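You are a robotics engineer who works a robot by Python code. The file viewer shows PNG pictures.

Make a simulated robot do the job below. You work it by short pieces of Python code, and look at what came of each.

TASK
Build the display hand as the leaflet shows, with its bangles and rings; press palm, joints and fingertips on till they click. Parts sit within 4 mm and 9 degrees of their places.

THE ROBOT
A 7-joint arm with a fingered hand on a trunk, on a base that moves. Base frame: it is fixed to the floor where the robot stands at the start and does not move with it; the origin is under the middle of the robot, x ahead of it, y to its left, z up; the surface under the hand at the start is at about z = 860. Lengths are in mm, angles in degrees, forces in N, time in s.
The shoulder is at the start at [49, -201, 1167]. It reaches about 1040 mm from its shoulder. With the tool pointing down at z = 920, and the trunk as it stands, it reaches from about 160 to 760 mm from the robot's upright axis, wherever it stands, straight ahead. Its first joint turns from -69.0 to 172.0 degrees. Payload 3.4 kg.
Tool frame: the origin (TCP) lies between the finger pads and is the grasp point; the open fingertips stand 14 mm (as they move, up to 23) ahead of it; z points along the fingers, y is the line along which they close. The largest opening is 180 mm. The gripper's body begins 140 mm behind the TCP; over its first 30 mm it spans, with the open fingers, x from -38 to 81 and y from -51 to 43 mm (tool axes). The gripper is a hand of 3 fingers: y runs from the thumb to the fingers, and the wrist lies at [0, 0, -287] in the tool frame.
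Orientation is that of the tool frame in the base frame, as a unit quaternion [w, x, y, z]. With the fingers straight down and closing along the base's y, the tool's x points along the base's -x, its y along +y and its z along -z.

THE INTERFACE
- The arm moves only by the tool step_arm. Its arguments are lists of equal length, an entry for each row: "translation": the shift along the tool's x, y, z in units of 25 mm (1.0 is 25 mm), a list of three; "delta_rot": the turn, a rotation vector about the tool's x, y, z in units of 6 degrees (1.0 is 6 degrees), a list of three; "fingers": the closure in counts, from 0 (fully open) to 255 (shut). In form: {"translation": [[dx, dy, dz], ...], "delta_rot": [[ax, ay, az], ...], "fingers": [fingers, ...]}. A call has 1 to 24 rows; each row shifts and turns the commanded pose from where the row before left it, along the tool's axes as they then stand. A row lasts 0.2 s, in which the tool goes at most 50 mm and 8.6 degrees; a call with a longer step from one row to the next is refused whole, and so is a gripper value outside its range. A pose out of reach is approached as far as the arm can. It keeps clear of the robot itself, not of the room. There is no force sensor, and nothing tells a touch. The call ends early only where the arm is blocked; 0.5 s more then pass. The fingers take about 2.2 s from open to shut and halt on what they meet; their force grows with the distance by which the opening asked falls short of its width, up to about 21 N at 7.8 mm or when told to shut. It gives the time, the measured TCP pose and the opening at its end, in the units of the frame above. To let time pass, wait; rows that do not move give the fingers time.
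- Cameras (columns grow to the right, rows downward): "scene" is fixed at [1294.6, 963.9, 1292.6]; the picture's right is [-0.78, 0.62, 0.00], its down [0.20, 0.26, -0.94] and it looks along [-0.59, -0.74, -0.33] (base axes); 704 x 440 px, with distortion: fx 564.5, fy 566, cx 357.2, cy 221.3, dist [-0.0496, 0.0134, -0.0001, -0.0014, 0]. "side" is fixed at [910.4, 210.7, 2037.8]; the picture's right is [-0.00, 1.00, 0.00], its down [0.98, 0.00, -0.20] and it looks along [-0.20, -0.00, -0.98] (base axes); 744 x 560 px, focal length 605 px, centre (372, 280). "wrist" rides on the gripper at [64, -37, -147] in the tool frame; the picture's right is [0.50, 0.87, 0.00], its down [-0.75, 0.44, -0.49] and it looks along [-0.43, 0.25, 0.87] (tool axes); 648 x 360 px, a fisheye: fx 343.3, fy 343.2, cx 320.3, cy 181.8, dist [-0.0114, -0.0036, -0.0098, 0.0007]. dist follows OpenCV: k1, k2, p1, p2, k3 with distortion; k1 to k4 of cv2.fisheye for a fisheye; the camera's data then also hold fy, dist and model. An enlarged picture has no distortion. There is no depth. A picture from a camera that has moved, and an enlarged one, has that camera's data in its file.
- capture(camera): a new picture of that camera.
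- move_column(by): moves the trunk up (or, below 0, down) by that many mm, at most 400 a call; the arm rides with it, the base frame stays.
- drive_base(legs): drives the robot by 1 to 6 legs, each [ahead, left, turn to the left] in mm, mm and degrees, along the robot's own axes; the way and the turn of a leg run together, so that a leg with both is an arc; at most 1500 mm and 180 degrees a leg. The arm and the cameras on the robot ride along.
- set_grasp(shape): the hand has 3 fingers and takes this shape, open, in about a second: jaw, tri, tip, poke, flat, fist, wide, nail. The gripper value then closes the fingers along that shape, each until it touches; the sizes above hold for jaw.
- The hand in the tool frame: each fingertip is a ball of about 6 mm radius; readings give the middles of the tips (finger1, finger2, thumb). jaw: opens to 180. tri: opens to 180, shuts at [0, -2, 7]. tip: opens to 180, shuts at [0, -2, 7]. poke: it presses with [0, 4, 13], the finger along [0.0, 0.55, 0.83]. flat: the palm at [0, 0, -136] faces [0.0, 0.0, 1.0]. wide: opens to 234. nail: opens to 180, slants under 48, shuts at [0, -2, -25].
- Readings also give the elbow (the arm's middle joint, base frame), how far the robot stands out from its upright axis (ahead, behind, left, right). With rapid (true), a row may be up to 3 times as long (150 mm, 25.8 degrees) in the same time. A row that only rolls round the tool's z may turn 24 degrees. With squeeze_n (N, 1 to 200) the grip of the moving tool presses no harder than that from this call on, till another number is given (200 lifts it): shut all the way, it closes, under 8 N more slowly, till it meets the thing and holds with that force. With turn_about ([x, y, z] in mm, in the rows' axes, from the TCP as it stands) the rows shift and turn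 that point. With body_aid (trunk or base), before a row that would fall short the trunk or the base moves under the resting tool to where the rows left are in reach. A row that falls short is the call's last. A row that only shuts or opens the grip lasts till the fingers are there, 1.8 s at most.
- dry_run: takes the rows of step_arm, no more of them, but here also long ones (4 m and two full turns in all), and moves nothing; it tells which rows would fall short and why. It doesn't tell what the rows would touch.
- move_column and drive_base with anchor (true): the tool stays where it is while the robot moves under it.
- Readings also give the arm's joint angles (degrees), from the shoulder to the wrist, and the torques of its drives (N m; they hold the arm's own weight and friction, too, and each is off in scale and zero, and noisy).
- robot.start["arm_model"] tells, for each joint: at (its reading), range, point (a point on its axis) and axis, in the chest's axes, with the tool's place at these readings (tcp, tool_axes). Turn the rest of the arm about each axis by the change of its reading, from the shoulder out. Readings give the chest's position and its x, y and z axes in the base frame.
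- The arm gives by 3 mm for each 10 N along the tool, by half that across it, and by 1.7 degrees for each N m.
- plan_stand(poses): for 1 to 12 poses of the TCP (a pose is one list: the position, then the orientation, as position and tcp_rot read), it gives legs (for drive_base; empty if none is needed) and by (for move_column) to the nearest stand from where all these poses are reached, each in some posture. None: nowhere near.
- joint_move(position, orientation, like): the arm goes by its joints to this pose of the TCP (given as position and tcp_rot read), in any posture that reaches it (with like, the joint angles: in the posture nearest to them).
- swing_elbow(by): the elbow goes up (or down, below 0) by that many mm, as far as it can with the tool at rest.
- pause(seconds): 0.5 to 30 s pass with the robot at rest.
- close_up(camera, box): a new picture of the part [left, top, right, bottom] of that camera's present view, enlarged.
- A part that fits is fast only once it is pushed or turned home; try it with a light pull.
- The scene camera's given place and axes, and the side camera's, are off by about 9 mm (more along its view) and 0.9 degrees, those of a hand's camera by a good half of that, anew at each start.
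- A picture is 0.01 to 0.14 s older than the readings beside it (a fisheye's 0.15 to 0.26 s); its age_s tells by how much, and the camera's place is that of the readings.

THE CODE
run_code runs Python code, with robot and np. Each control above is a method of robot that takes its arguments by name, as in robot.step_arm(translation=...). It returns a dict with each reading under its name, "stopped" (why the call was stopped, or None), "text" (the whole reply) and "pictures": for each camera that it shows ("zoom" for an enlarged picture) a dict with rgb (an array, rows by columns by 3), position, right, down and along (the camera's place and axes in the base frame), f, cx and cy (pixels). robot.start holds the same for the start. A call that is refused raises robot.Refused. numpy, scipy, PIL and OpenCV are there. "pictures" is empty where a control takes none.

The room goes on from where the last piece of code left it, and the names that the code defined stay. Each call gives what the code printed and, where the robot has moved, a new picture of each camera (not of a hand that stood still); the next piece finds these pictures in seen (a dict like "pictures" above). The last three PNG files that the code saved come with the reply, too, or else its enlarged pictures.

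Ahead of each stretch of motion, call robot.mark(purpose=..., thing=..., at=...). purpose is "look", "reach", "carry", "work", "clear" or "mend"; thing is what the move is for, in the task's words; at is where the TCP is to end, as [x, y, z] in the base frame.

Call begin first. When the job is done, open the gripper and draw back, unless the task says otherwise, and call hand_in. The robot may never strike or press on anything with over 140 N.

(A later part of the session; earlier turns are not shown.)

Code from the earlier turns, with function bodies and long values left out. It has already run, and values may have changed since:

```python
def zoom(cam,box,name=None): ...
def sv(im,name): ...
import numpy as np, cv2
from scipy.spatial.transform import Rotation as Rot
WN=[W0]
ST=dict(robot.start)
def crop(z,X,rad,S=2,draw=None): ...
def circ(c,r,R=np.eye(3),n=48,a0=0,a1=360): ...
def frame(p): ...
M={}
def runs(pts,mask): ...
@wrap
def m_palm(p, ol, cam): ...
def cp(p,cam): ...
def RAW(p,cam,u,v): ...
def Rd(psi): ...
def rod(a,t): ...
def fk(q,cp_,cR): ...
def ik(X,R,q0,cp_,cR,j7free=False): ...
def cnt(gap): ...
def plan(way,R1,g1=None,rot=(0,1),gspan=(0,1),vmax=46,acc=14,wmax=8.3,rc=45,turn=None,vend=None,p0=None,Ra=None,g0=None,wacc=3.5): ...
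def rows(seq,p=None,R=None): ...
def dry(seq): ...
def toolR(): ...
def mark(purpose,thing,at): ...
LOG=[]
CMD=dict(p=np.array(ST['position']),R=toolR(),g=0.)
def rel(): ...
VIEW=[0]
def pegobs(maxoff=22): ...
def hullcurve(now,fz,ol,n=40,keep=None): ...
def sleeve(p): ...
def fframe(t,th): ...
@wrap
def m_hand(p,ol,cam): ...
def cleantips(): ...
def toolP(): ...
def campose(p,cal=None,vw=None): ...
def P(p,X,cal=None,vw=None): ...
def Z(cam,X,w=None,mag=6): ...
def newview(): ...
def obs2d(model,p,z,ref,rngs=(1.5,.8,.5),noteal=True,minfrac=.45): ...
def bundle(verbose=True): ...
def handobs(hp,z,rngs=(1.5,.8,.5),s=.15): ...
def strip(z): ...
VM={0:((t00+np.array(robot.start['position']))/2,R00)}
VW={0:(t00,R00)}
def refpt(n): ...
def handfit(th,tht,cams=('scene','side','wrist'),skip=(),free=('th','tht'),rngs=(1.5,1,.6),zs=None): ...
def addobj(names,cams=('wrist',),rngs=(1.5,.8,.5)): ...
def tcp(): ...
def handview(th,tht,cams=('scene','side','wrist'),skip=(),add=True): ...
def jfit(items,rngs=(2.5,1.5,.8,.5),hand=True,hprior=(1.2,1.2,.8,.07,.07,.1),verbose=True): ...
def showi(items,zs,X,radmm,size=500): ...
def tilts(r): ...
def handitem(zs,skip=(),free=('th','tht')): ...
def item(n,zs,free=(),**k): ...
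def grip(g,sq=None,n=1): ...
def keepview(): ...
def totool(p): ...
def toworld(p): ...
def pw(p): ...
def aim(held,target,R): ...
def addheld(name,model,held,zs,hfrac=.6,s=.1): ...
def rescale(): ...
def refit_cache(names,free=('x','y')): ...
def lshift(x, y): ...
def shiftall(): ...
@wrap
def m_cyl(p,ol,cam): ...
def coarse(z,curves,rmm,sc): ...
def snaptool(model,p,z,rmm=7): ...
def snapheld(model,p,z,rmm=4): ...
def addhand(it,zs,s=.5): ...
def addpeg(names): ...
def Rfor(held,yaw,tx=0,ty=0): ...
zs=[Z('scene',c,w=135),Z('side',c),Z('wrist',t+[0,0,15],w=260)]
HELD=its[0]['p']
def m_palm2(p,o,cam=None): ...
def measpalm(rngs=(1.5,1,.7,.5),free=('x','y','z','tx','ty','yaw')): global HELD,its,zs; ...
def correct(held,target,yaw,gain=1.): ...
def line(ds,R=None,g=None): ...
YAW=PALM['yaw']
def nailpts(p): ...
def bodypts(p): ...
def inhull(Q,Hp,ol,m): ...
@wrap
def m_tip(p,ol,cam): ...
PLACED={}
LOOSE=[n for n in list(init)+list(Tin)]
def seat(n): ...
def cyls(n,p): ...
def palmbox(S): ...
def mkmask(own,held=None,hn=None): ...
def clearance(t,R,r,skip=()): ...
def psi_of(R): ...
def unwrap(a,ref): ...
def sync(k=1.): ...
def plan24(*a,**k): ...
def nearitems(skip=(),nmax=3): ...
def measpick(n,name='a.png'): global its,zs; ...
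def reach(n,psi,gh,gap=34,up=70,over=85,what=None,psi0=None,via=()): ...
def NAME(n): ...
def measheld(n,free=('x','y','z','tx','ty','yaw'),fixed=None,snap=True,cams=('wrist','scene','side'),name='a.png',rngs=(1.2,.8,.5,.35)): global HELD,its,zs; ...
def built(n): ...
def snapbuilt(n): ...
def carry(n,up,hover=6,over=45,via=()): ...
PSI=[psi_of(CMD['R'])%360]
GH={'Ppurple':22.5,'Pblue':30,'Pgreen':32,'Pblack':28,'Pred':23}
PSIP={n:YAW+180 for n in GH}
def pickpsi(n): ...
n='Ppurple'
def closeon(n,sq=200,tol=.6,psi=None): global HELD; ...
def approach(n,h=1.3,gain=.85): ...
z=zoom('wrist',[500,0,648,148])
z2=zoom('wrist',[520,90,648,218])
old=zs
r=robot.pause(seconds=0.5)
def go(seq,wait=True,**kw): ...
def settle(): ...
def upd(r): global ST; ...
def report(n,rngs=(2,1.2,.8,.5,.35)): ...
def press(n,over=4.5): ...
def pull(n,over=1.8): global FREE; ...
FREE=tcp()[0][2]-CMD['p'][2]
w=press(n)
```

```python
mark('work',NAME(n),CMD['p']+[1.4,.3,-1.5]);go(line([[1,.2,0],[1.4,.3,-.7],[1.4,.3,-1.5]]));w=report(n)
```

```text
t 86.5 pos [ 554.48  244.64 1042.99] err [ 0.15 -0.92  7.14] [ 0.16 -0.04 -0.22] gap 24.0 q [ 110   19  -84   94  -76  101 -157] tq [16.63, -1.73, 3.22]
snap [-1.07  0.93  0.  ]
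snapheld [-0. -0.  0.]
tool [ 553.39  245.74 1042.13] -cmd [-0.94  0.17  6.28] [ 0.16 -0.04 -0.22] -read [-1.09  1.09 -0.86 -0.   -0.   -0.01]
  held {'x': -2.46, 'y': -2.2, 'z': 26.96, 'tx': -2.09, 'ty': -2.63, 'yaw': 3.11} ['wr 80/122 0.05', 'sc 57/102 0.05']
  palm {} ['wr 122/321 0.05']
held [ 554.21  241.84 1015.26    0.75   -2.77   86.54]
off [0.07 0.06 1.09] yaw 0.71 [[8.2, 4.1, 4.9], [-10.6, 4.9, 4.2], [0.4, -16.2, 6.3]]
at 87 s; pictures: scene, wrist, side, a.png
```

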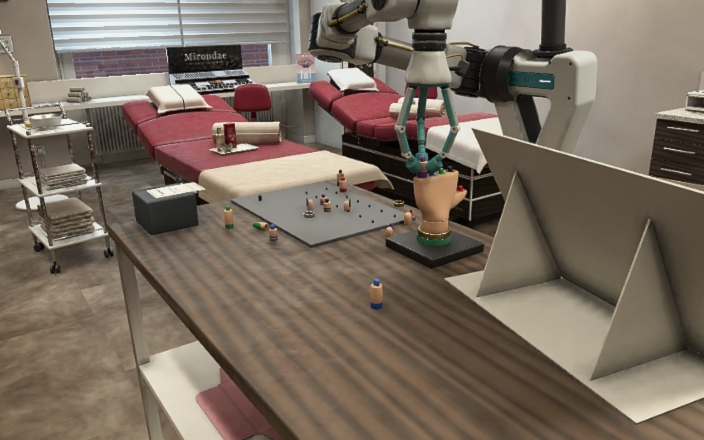

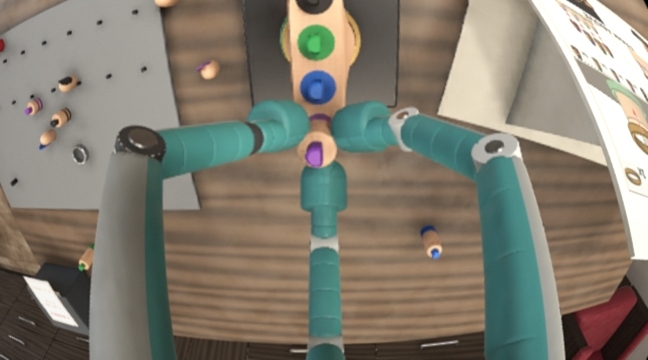

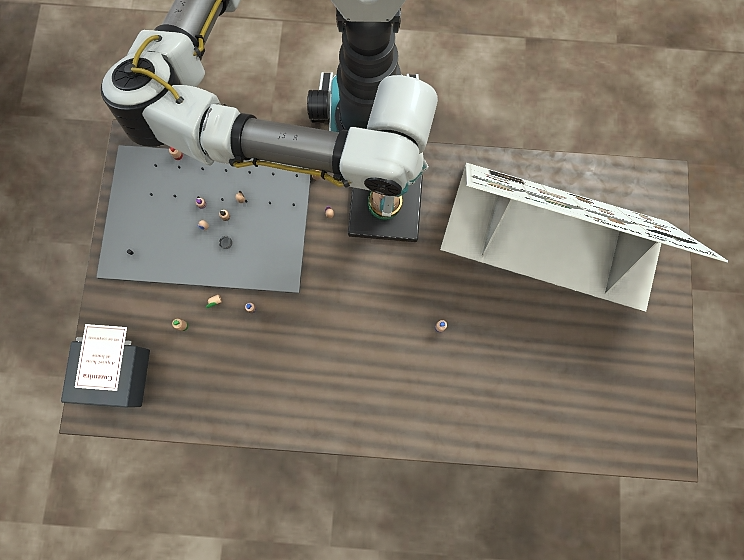

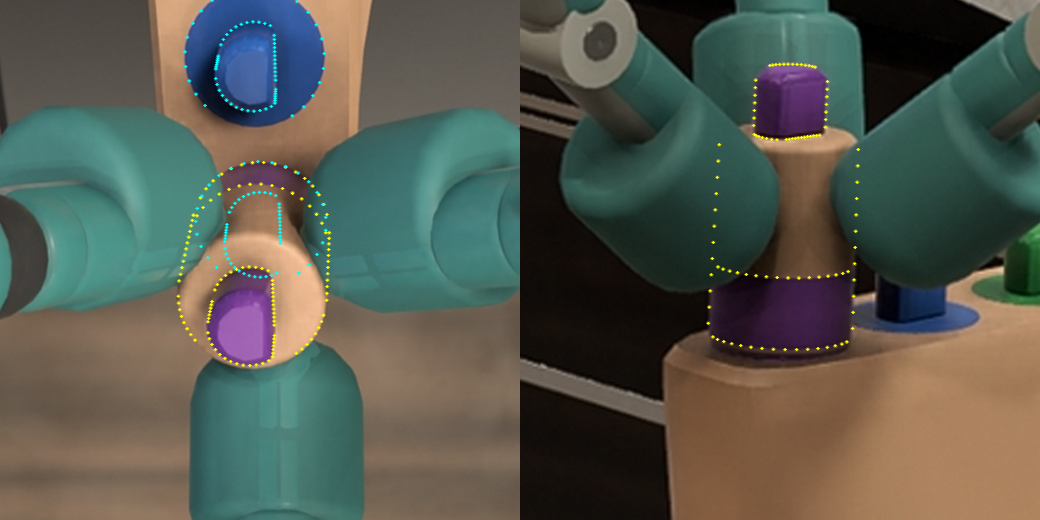

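```python
w=toworld(HELD);X,R=correct(HELD,[w['x'],w['y'],w['z']],YAW);X=X+[-.5,0,0];print(X-CMD['p'])
mark('work',NAME(n),X);go(plan([X],R,acc=.5));w=report(n)
z=Z('scene',seat(n));sv(crop(z,seat(n)+[0,0,8],70,5),'b.png')
```

```text
[ 0.85  0.34 -0.05]
t 88.0 pos [ 555.75  245.06 1040.99] err [ 0.57 -0.84  5.19] [ 0.01 -0.06 -0.15] gap 24.7 q [ 109   18  -84   90  -75  103 -158] tq [17.59, -1.97, 3.68]
snap [-0.8  0.9  0. ]
snapheld [-0.16 -0.26  0.01]
tool [ 554.78  246.2  1041.16] -cmd [-0.4   0.3   5.36] [ 0.01 -0.06 -0.13] -read [-0.97  1.14  0.17 -0.   -0.    0.02]
  held {'x': -2.4, 'y': -2.47, 'z': 26.36, 'tx': -2.43, 'ty': -2.75, 'yaw': 3.1} ['wr 80/122 0.04', 'sc 58/102 0.05']
  palm {} ['wr 114/329 0.05']
held [ 554.08  241.74 1014.96   -0.06   -0.37   85.94]
off [-0.06 -0.05  0.8 ] yaw 0.1 [[9.0, 4.0, 3.4], [-10.6, 4.9, 4.2], [-0.3, -16.3, 4.8]]
at 88 s; pictures: scene, wrist, side, a.png, b.png
```

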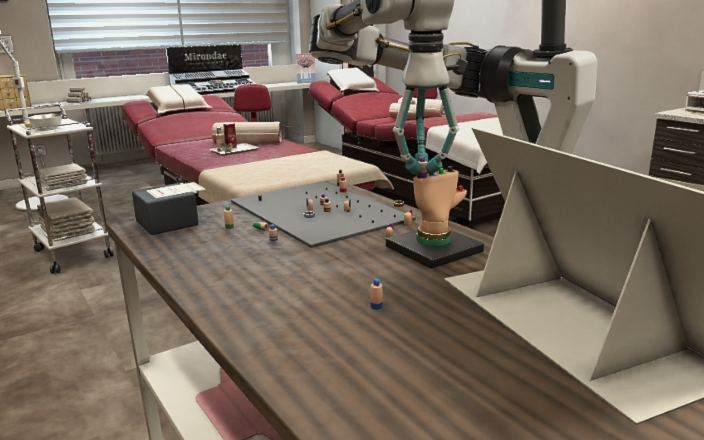

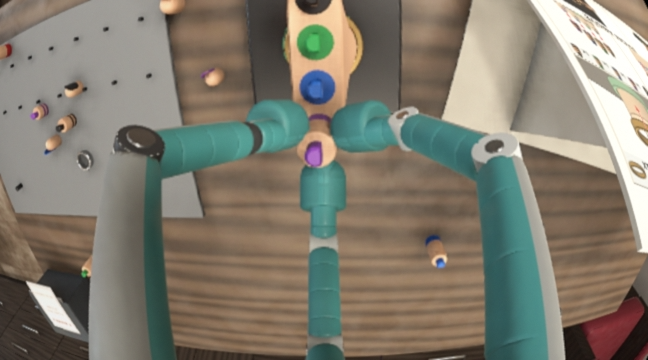

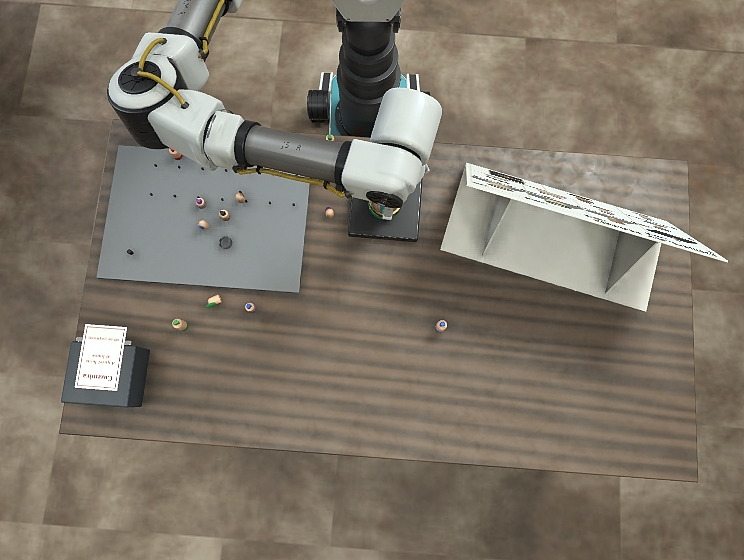

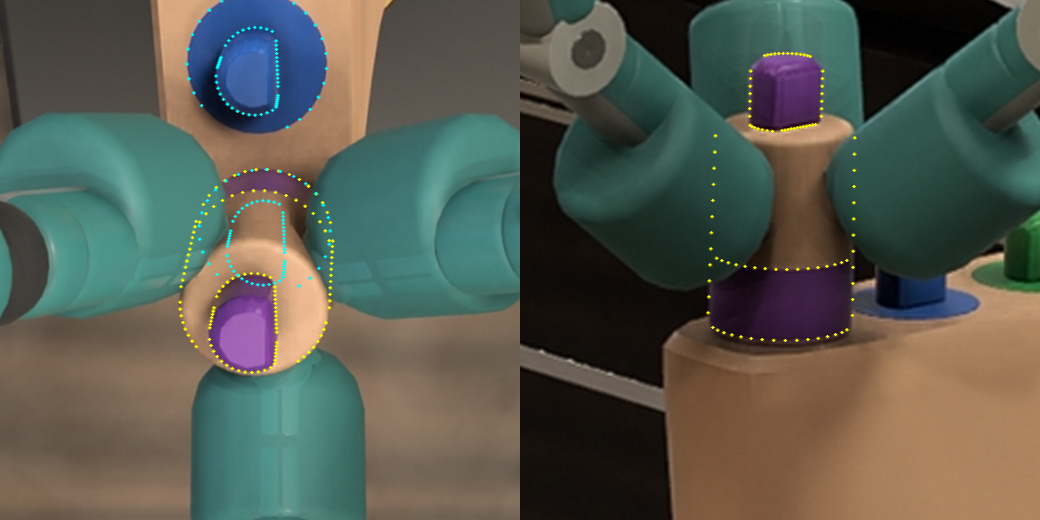

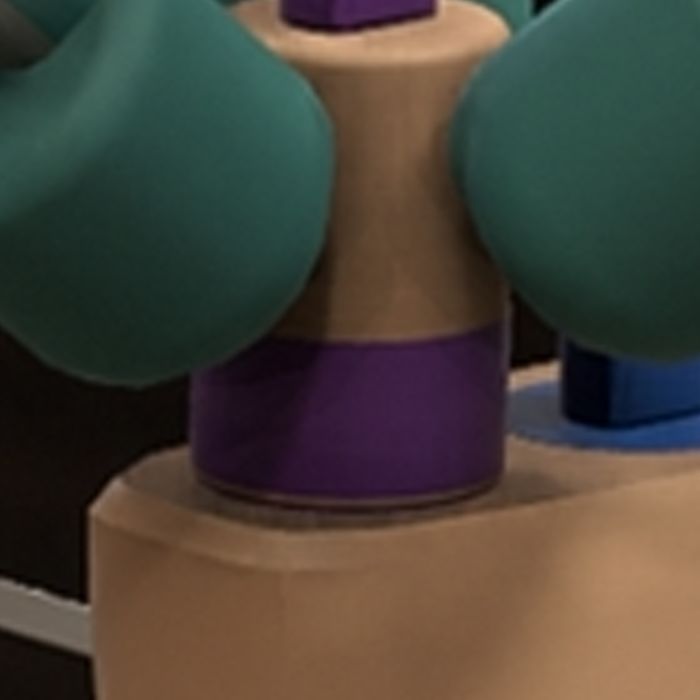

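```python
w=pull(n,2.2)
```

```text
t 89.4 pos [ 556.18  244.88 1042.8 ] err [ 0.99 -1.03 -0.47] [-0.03 -0.07 -0.04] gap 24.2 q [ 109   18  -84   91  -75  103 -158] tq [23.89, -0.34, 9.01]
snap [-1.33  0.97  0.  ]
snapheld [ 0.71 -0.07  0.01]
tool [ 554.84  246.03 1042.38] -cmd [-0.34  0.13 -0.88] [-0.03 -0.07 -0.02] -read [-1.33  1.15 -0.42 -0.   -0.    0.01]
  held {'x': -2.23, 'y': -2.29, 'z': 27.52, 'tx': -2.32, 'ty': -2.73, 'yaw': 2.7} ['wr 79/122 0.04', 'sc 60/102 0.05']
  palm {} ['wr 114/329 0.04']
held [ 554.08  241.75 1015.02   -0.12   -0.26   85.64]
off [-0.06 -0.04  0.86] yaw -0.2 [[9.6, 4.4, 4.8], [-11.3, 5.6, 5.4], [-0.3, -16.3, 4.8]]
at 89 s; pictures: scene, wrist, side, a.png
```

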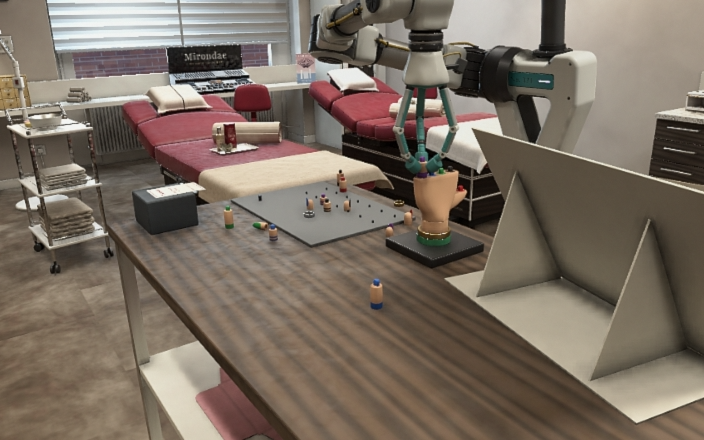

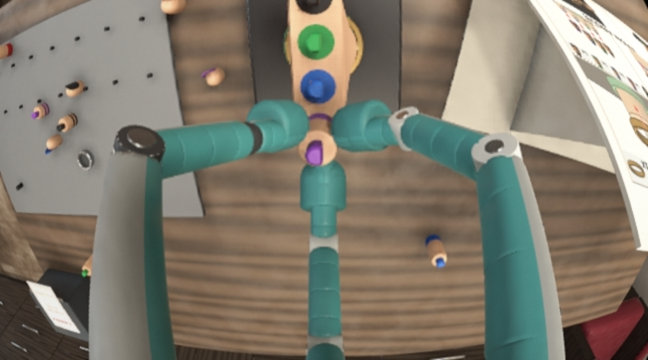

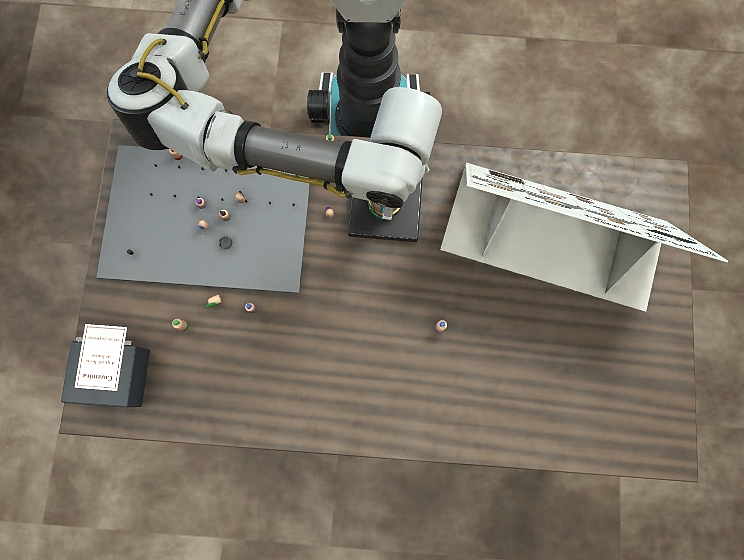

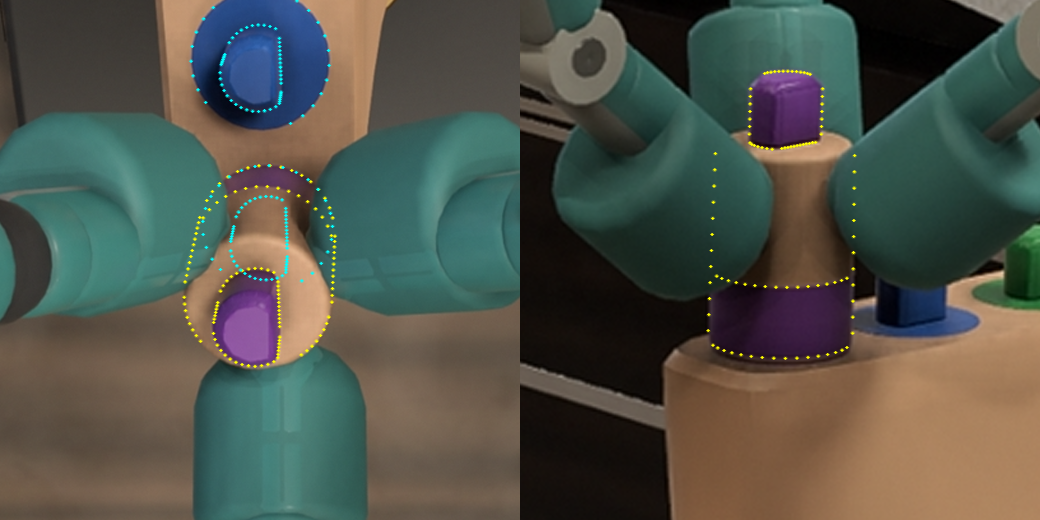

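```python
w=pull(n,3.0)
```

```text
t 91.0 pos [ 556.08  245.1  1043.2 ] err [ 0.89 -0.8  -2.09] [-0.02 -0.07 -0.03] gap 23.8 q [ 109   18  -84   91  -75  103 -158] tq [25.5, -1.18, 10.39]
snap [-1.06  0.93  0.  ]
snapheld [ 0.28 -0.16  0.01]
tool [ 554.83  246.23 1042.84] -cmd [-0.36  0.33 -2.45] [-0.02 -0.07 -0.02] -read [-1.25  1.13 -0.36 -0.   -0.    0.01]
  held {'x': -2.33, 'y': -2.37, 'z': 27.87, 'tx': -2.56, 'ty': -2.36, 'yaw': 2.99} ['wr 81/122 0.04', 'sc 59/102 0.05']
  palm {} ['wr 115/329 0.04']
held [ 554.07  241.81 1015.13   -0.5    -0.46   85.95]
off [-0.07  0.02  0.97] yaw 0.11 [[9.6, 4.4, 4.8], [-11.3, 5.6, 5.4], [-0.3, -16.3, 4.8]]
at 91 s; pictures: scene, wrist, side, a.png
```

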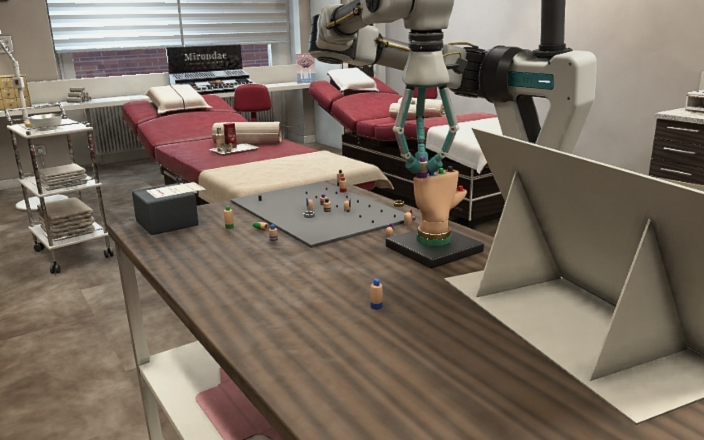

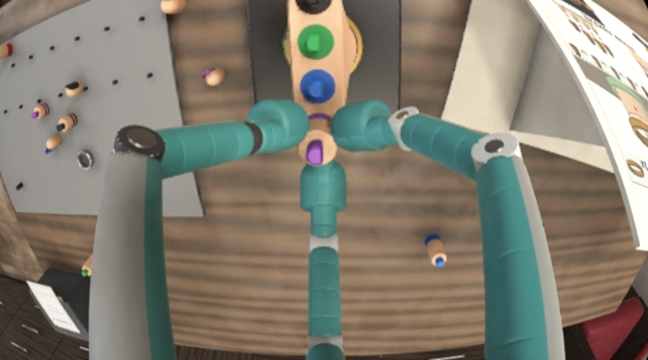

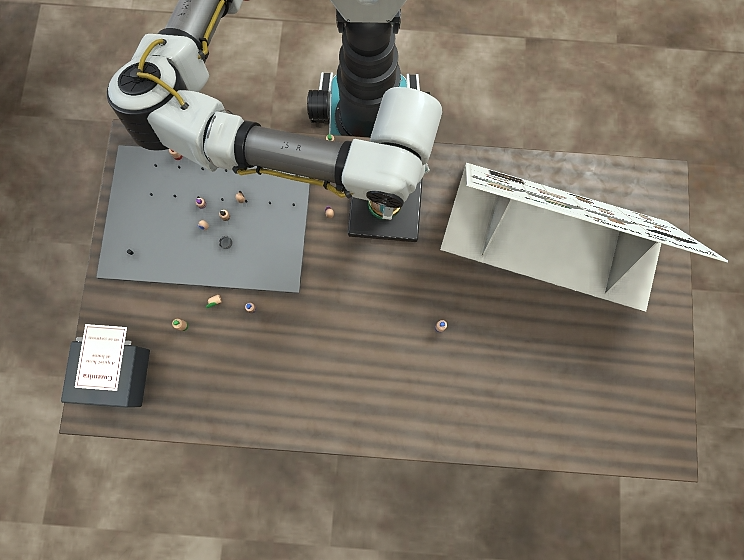

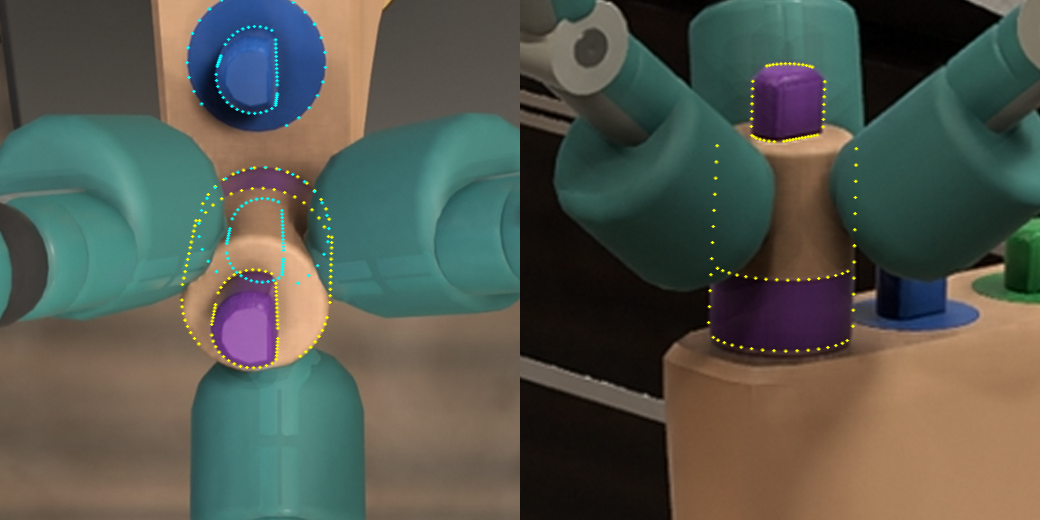

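```python
def release(n,gap=36,settlez=True):
    w=toworld(HELD);s=seat(n);w.update(x=s[0],y=s[1],z=w['z']-.12,tx=0,ty=0,yaw=YAW);PLACED[n]=w;print('seated',w['z']-s[2])
    dz=tcp()[0][2]-CMD['p'][2]-FREE;X=CMD['p']+[0,0,dz]
    mark('clear',NAME(n),X+[0,0,50]);go([(X,CMD['R'],CMD['g']),(X,CMD['R'],cnt(gap))],wait=False)
def upright(): CMD['R']=CMD['R']
release(n)
n='Pblue';reach(n,pickpsi(n),GH[n],up=55,over=100,via=[[690,255,1075]]);measpick(n)
```

```text
seated 0.8457729179872331
t 92.8 pos [ 555.95  244.77 1042.4 ] err [ 0.77 -1.13 -0.34] [-0.08 -0.05 -0.03] gap 36.9 q [ 109   18  -84   91  -75  103 -158] tq [23.05, -0.68, 8.6]
clear {}
rows 24
t 98.7 pos [763.66 351.46 897.07] err [ 0.02 -1.12 -0.18] [-0.04  0.2  -0.35] gap 35.5 q [100  -9 -99  33 -80  89 -56] tq [28.31, -0.75, 4.85]
snap [0.67 1.27 0.  ]
tool [764.3  352.57 896.81] -cmd [ 0.67 -0.01 -0.44] [-0.04  0.2  -0.35] -read [ 0.64  1.11 -0.26 -0.   -0.    0.  ]
  Pblue {} ['wr 122/122 0.04']
  Pblue {'yaw': 6.39} ['wr 121/121 0.04']
part in tool [-0.53 -0.1  36.56] tips [[20.3, 10.8, 7.0], [-20.6, 11.9, 6.7], [-0.9, -23.9, 7.1]]
at 99 s; pictures: scene, wrist, side, a.png
```

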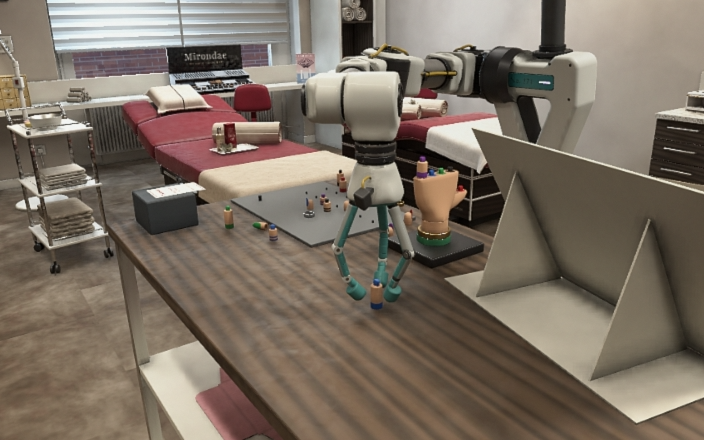

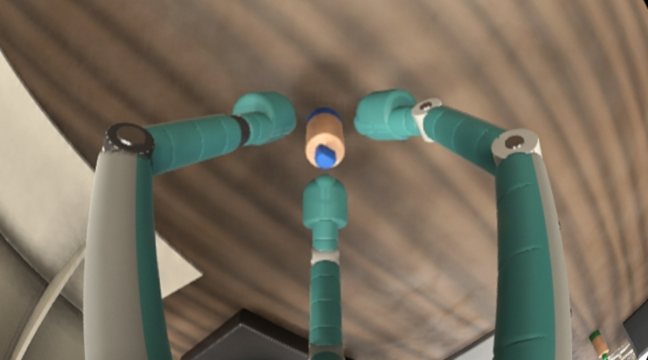

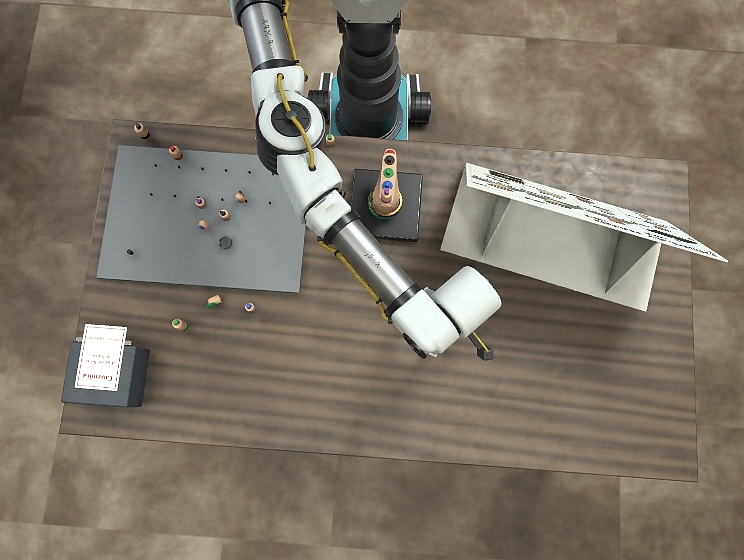

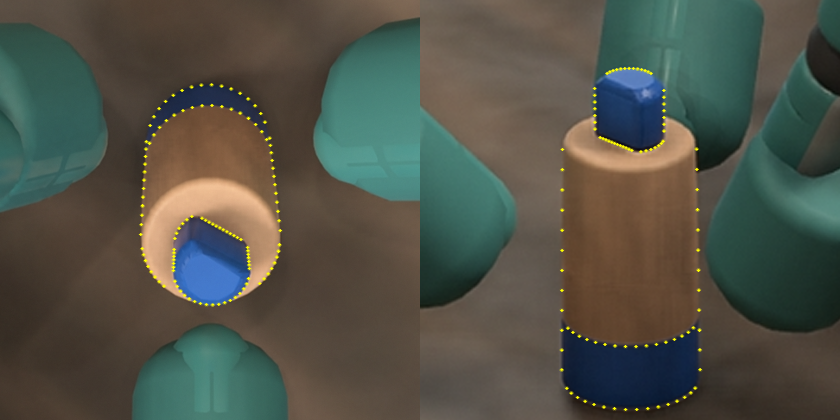

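```python
def partclear(t,R,held,n):
    c,Rp=frame(held);c=R@c+t;Rp=R@Rp;r=held.get('r0',held.get('r'));H=held['h']
    Q=np.vstack([circ(c+Rp[:,2]*h,r,Rp,24) for h in np.linspace(0,H,5)]);best=(99,None)
    for k,p in list(PLACED.items())+[(k,M[k]) for k in LOOSE]:
        for _,cc,Rc,rr,h0,h1 in cyls(k,p):
            L=(Q-cc)@Rc;d=np.hypot(np.maximum(np.hypot(L[:,0],L[:,1])-rr,0),np.maximum(np.maximum(L[:,2]-h1,h0-L[:,2]),0)).min()
            if d<best[0]: best=(round(float(d),1),k)
    return best
def pathcheck(seq,r,skip=(),held=None,n=None):
    worst={};pc=(99,None);prev=(CMD['p'],CMD['R'],CMD['g'])
    for s in seq:
        for f in(.5,1):
            t=prev[0]+(s[0]-prev[0])*f;R=s[1] if f==1 else Rot.from_rotvec(.5*Rot.from_matrix(s[1]@prev[1].T).as_rotvec()).as_matrix()@prev[1]
            rr=r if r else 96-90*(prev[2]+(s[2]-prev[2])*f)/255
            for k,v in clearance(t,R,rr,skip).items(): worst[k]=tuple(np.minimum(worst.get(k,(99,99)),v).tolist())
            if held is not None: pc=min(pc,partclear(t,R,held,n),key=lambda a:a[0])
        prev=s
    print('path clearance',worst,pc);return worst,pc
def carry(n,up,hover=6,over=62,via=(),away=(0,0),rcv=33):
    R=Rfor(HELD,YAW);X=aim(HELD,seat(n)+[away[0],away[1],9+hover],R);psi=unwrap(psi_of(R),PSIP[n])
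    seq=plan24([CMD['p']+[0,0,up]]+list(via)+[X+[0,0,over],X],R,rot=(.08,.8),rc=[up*.6]+[60]*len(via)+[rcv],vend=6,turn=psi-PSI[0]);print('rows',len(seq),'psi',psi)
    a,b=pathcheck(seq,HELD['r0']+5,[n],HELD,n)
    assert min([v[0] for v in a.values()]+[b[0]])>2.5
    mark('carry',NAME(n),X);go(seq);PSI[0]=psi;return report(n)
closeon(n,sq=16);w=measheld(n,fixed=lambda zs:[])
w=carry(n,up=200,via=[[670,245,1106]],away=(-1.2,0))
```

```text
shift [-0.57  0.01  0.  ]
t 101.5 pos [763.61 350.95 897.79] err [ 0.54 -1.64  0.54] [ 0.01  0.08 -0.23] gap 21.1 q [100  -8 -99  34 -80  89 -55] tq [28.04, -0.76, 5.02]
[[10.6, 6.4, 6.0], [-10.3, 7.3, 6.1], [-0.1, -14.6, 6.1]]
snapheld [-2.18 -1.14  0.  ]
tool [762.92 351.62 896.83] -cmd [-0.16 -0.97 -0.42] [ 0.    0.08 -0.23] -read [-0.69  0.67 -0.96 -0.    0.    0.  ]
  held {'x': -2.09, 'y': -1.89, 'z': 36.25, 'tx': 1.13, 'ty': -0.3, 'yaw': -3.61} ['wr 84/122 0.04', 'sc 67/102 0.09']
held [760.57 353.25 860.58   1.15  -0.17   2.79]
rows 20 psi 269.8450572054361
path clearance {'Ppurple': (9.2, 4.9)} (5.6, 'Ppurple')
t 106.6 pos [ 531.44  245.   1064.92] err [ 1.35 -0.86 -0.51] [ 0.15  0.09 -0.12] gap 19.8 q [ 119   21  -90   97  -68   95 -102] tq [21.78, -1.21, 8.11]
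snap [-0.67  0.43  0.  ]
snapheld [ 0.11 -1.11 -0.02]
tool [ 530.51  245.54 1064.89] -cmd [ 0.42 -0.32 -0.54] [ 0.15  0.07 -0.16] -read [-0.93  0.54 -0.03 -0.   -0.03 -0.04]
  held {'x': -2.09, 'y': -1.72, 'z': 35.32, 'tx': -1.24, 'ty': 0.61, 'yaw': -2.72} ['wr 83/122 0.05', 'sc 61/102 0.10']
  palm {} ['wr 170/293 0.05']
  Ppurple {} ['wr 56/123 0.09']
held [ 529.42  243.31 1029.55   -0.8    -2.29   86.55]
off [-0.67 -0.23 15.39] yaw 0.72 [[8.9, 4.5, 6.4], [-12.2, 6.1, 5.8], [0.3, -15.1, 7.0]]
at 107 s; pictures: scene, wrist, side, a.png
```

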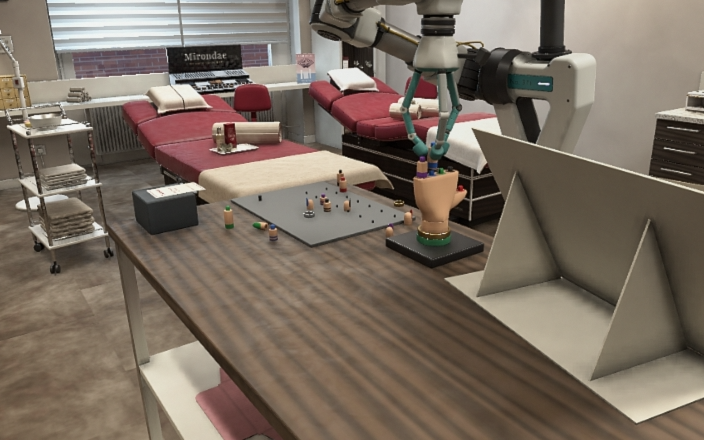

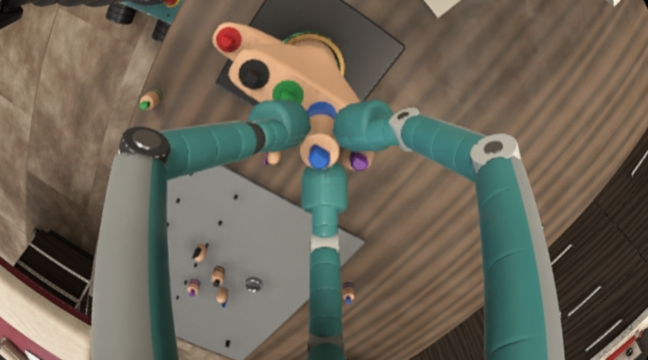

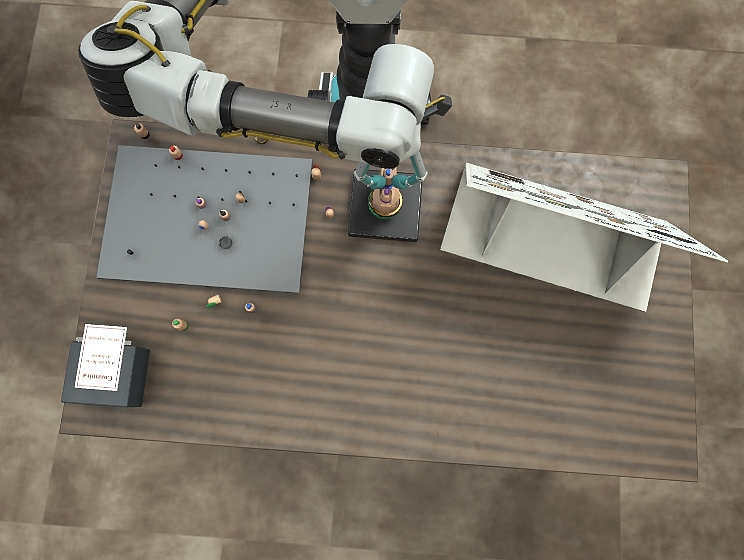

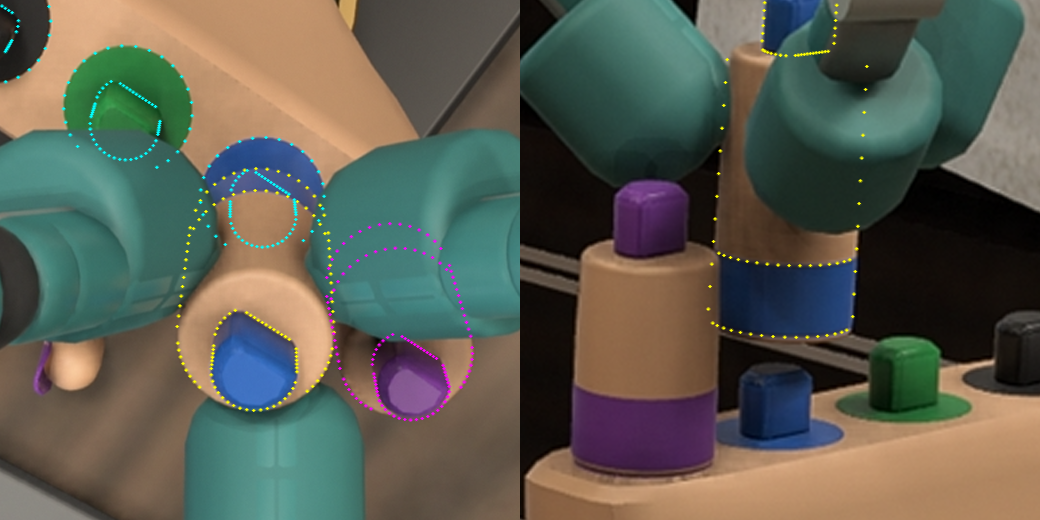

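```python
def insert(n,over=3.8,gain=.9):
    global FREE
    FREE=tcp()[0][2]-CMD['p'][2]
    w=toworld(HELD);e=seat(n)-frame(w)[0];X,R=correct(HELD,seat(n)+[0,0,9+2.2],YAW);X=X-(1-gain)*np.array([e[0],e[1],0]);g=CMD['g']
    seq=plan([X],R,acc=3.5);seq.append((X-[0,0,.8],R,g));D=11.2-.8+over
    seq+=[(X-[0,0,z],R,g) for z in [2.2,4.2]+list(np.linspace(4.2,D,int(np.ceil((D-4.2)/2.6))+1)[1:])]
    mark('work',NAME(n),X-[0,0,D]);go(seq);return report(n)
w=insert(n)
```

```text
t 109.4 pos [ 532.2   245.12 1051.01] err [ 0.08 -0.43  4.01] [-0.05  0.1  -0.28] gap 21.2 q [ 117   21  -91   97  -68   95 -103] tq [19.39, -1.99, 6.24]
snap [-0.4   0.58  0.  ]
snapheld [-0.43 -0.09 -0.  ]
tool [ 531.72  245.68 1050.34] -cmd [-0.41  0.13  3.34] [-0.04  0.08 -0.39] -read [-0.49  0.55 -0.67  0.01 -0.03 -0.11]
  held {'x': -2.45, 'y': -0.76, 'z': 34.61, 'tx': -3.0, 'ty': 0.8, 'yaw': -1.5} ['wr 82/121 0.06', 'sc 56/102 0.12']
  palm {} ['wr 133/292 0.07']
  Ppurple {} ['wr 69/122 0.06']
held [ 530.15  243.48 1015.74   -0.42   -1.74   86.84]
off [ 0.05 -0.05  1.58] yaw 1.0 [[9.3, 4.9, 4.6], [-9.9, 6.4, 5.2], [0.3, -15.2, 5.3]]
at 109 s; pictures: scene, wrist, side, a.png
```

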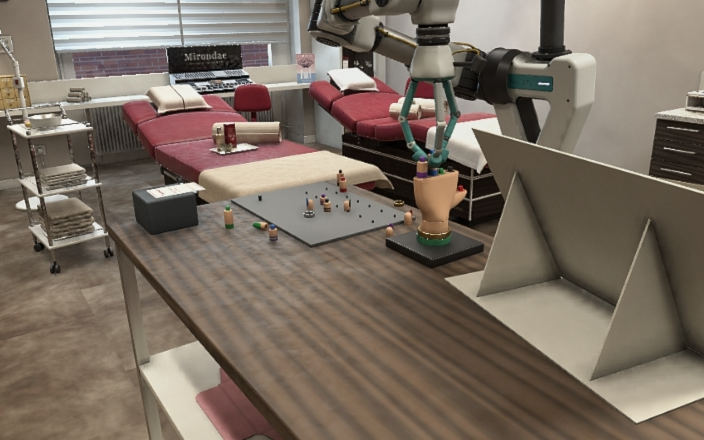

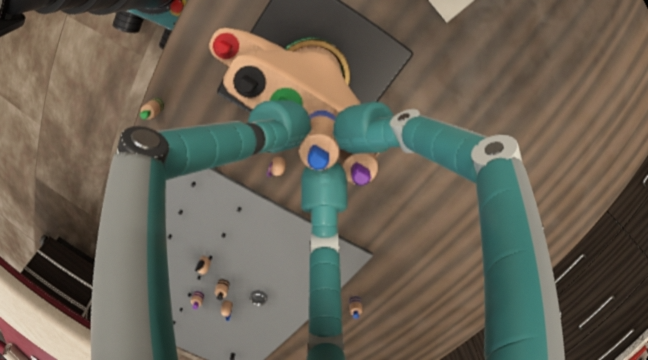

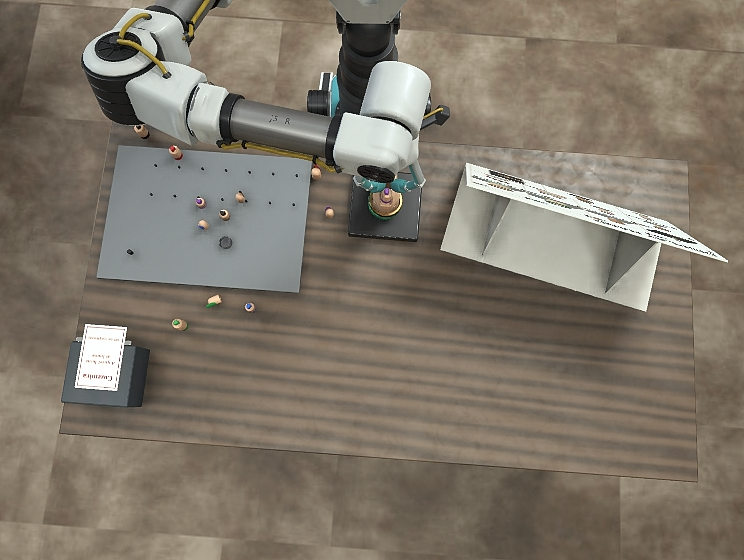

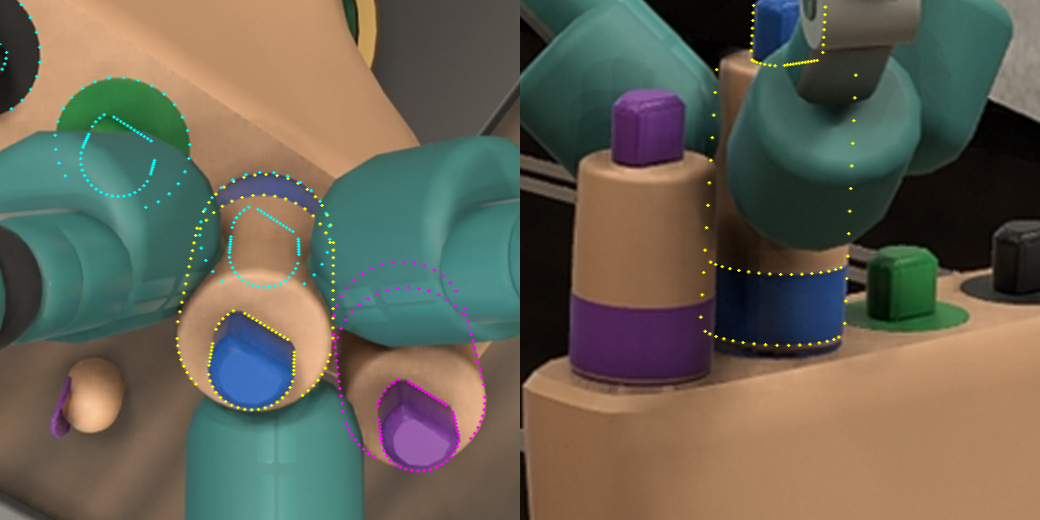

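```python
def home(n,dz=2.5,k=1.):
    w=toworld(HELD);X,R=correct(HELD,[w['x'],w['y'],w['z']],YAW);X=X-[0,0,dz]
    seq=[(CMD['p']+(X-CMD['p'])*f,Rot.from_rotvec(min(f*1.5,1)*Rot.from_matrix(R@CMD['R'].T).as_rotvec()).as_matrix()@CMD['R'],CMD['g']) for f in(1/3,2/3,1)]
    mark('work',NAME(n),X);go(seq);return report(n)
w=home(n)
```

```text
t 110.6 pos [ 533.84  244.32 1049.53] err [ 0.64 -0.93  5.08] [ 0.11 -0.11  0.04] gap 21.2 q [ 116   21  -91   96  -67   95 -103] tq [18.22, -1.95, 5.43]
snap [-0.92  0.98  0.  ]
snapheld [ 0. -0.  0.]
tool [ 532.84  245.35 1048.99] -cmd [-0.37  0.1   4.54] [ 0.11 -0.13 -0.07] -read [-1.    1.03 -0.54  0.01 -0.03 -0.1 ]
  held {'x': -2.56, 'y': -0.97, 'z': 34.18, 'tx': -2.8, 'ty': 1.15, 'yaw': -1.36} ['wr 83/121 0.04', 'sc 50/102 0.09']
  palm {} ['wr 129/293 0.06']
  Ppurple {} ['wr 69/122 0.06']
held [ 530.13  243.43 1014.87   -0.17    0.     86.31]
off [ 0.04 -0.11  0.7 ] yaw 0.47 [[9.3, 4.9, 4.6], [-9.9, 6.4, 5.2], [0.3, -15.2, 5.3]]
at 111 s; pictures: scene, wrist, side, a.png
```

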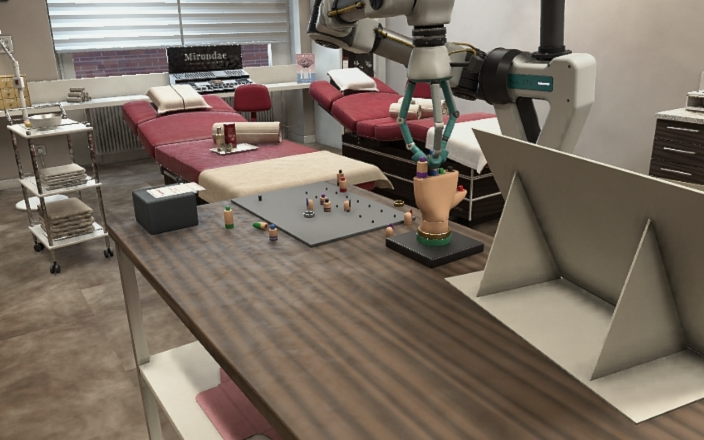

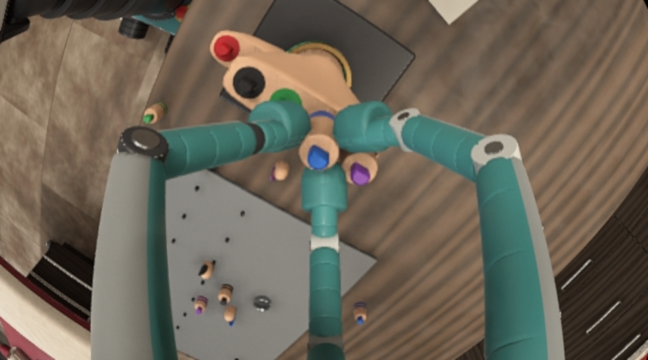

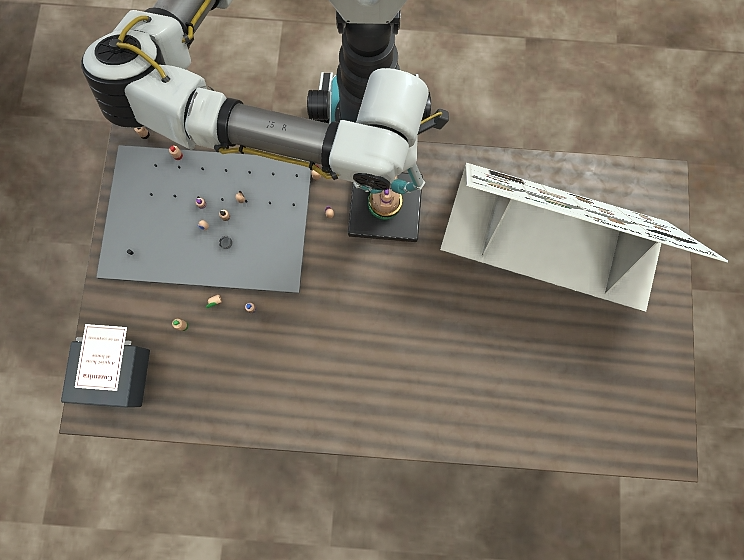

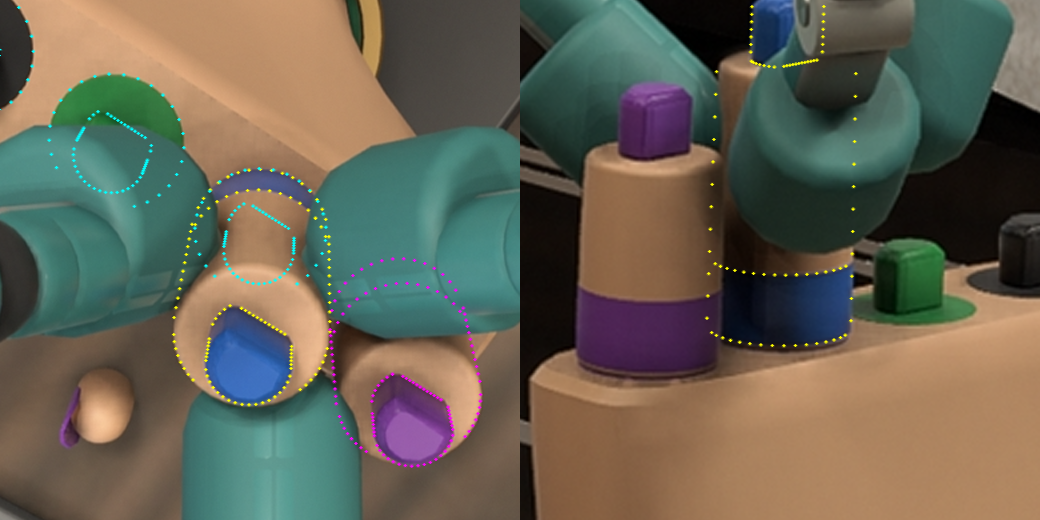

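```python
def reach(n,psi,gh,gap=34,up=75,over=85,via=(),rc0=35,force=False):
    p=M[n];X=np.array([p['x'],p['y'],p['z']+gh+7]);R=Rd(psi)
    seq=plan24([CMD['p']+[0,0,up]]+list(via)+[X+[0,0,over],X],R,cnt(gap),rot=(.08,.86),gspan=(.15,.7),rc=[rc0]+[60]*len(via)+[over-36],vend=6,turn=psi-PSI[0]);print('rows',len(seq))
    a,b=pathcheck(seq,None);assert force or min([v[0] for v in a.values()]+[9])>2.5
    mark('reach',NAME(n),X);go(seq);PSI[0]=psi
def pullok(n,over=3.2):
    z0=toworld(HELD)['z'];w=pull(n,over);d=tcp()[0][2]-CMD['p'][2]-FREE;print('rose',round(w['z']-z0,2),'arm gives',round(d,2))
    assert w['z']-z0<.45 and d<-1.0,'not fast'
pullok(n);release(n)
n='Pgreen';reach(n,pickpsi(n),GH[n],over=120);measpick(n)
```

```text
t 111.9 pos [ 534.23  244.15 1050.27] err [ 1.02 -1.1  -2.46] [ 0.04 -0.14  0.1 ] gap 21.0 q [ 117   21  -90   96  -67   95 -103] tq [24.85, 0.07, 10.64]
snap [-0.92  0.98  0.  ]
snapheld [ 0.55 -0.32  0.02]
tool [ 533.22  245.17 1050.47] -cmd [ 0.01 -0.08 -2.26] [ 0.05 -0.16  0.  ] -read [-1.01  1.02  0.19  0.01 -0.01 -0.1 ]
  held {'x': -2.26, 'y': -1.39, 'z': 35.27, 'tx': -2.18, 'ty': 0.7, 'yaw': -1.22} ['wr 82/122 0.04', 'sc 50/102 0.09']
  palm {} ['wr 136/293 0.06']
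  Ppurple {} ['wr 68/122 0.05']
held [ 530.07  243.53 1015.28    0.23    0.58   86.51]
off [-0.03 -0.    1.11] yaw 0.67 [[9.3, 4.9, 4.6], [-9.9, 6.4, 5.2], [0.3, -15.2, 5.3]]
rose 0.41 arm gives -1.72
seated 0.993157895522927
t 113.6 pos [ 534.76  243.32 1051.59] err [ 1.55 -1.93  0.58] [ 0.03 -0.19  0.05] gap 36.3 q [ 117   22  -90   96  -67   95 -103] tq [22.03, -0.55, 8.21]
rows 21
path clearance {'Ppurple': (5.0, 4.0), 'Pblue': (5.5, 7.1), 'Pgreen': (7.1, 8.8)} (99, None)
t 118.7 pos [ 766.46 -150.18  899.83] err [-0.79 -2.29  0.58] [ 0.08  0.19 -0.12] gap 35.0 q [ 105   47 -104   60  -81   87 -101] tq [24.51, -3.61, 7.78]
snap [ 0.67 -0.09  0.  ]
tool [ 767.19 -150.26  899.54] -cmd [-0.07 -2.37  0.29] [ 0.08  0.19 -0.07] -read [ 0.73 -0.07 -0.3  -0.    0.    0.05]
  Pgreen {} ['wr 118/122 0.07']
  Tblue {} ['wr 5/94 0.11']
  Mblack {} ['wr 48/116 0.09']
  Pgreen {'yaw': 25.68} ['wr 118/122 0.05']
part in tool [ 1.11 -2.04 39.29] tips [[19.6, 11.7, 7.5], [-19.2, 12.6, 7.1], [0.5, -24.2, 7.6]]
at 119 s; pictures: scene, wrist, side, a.png
```

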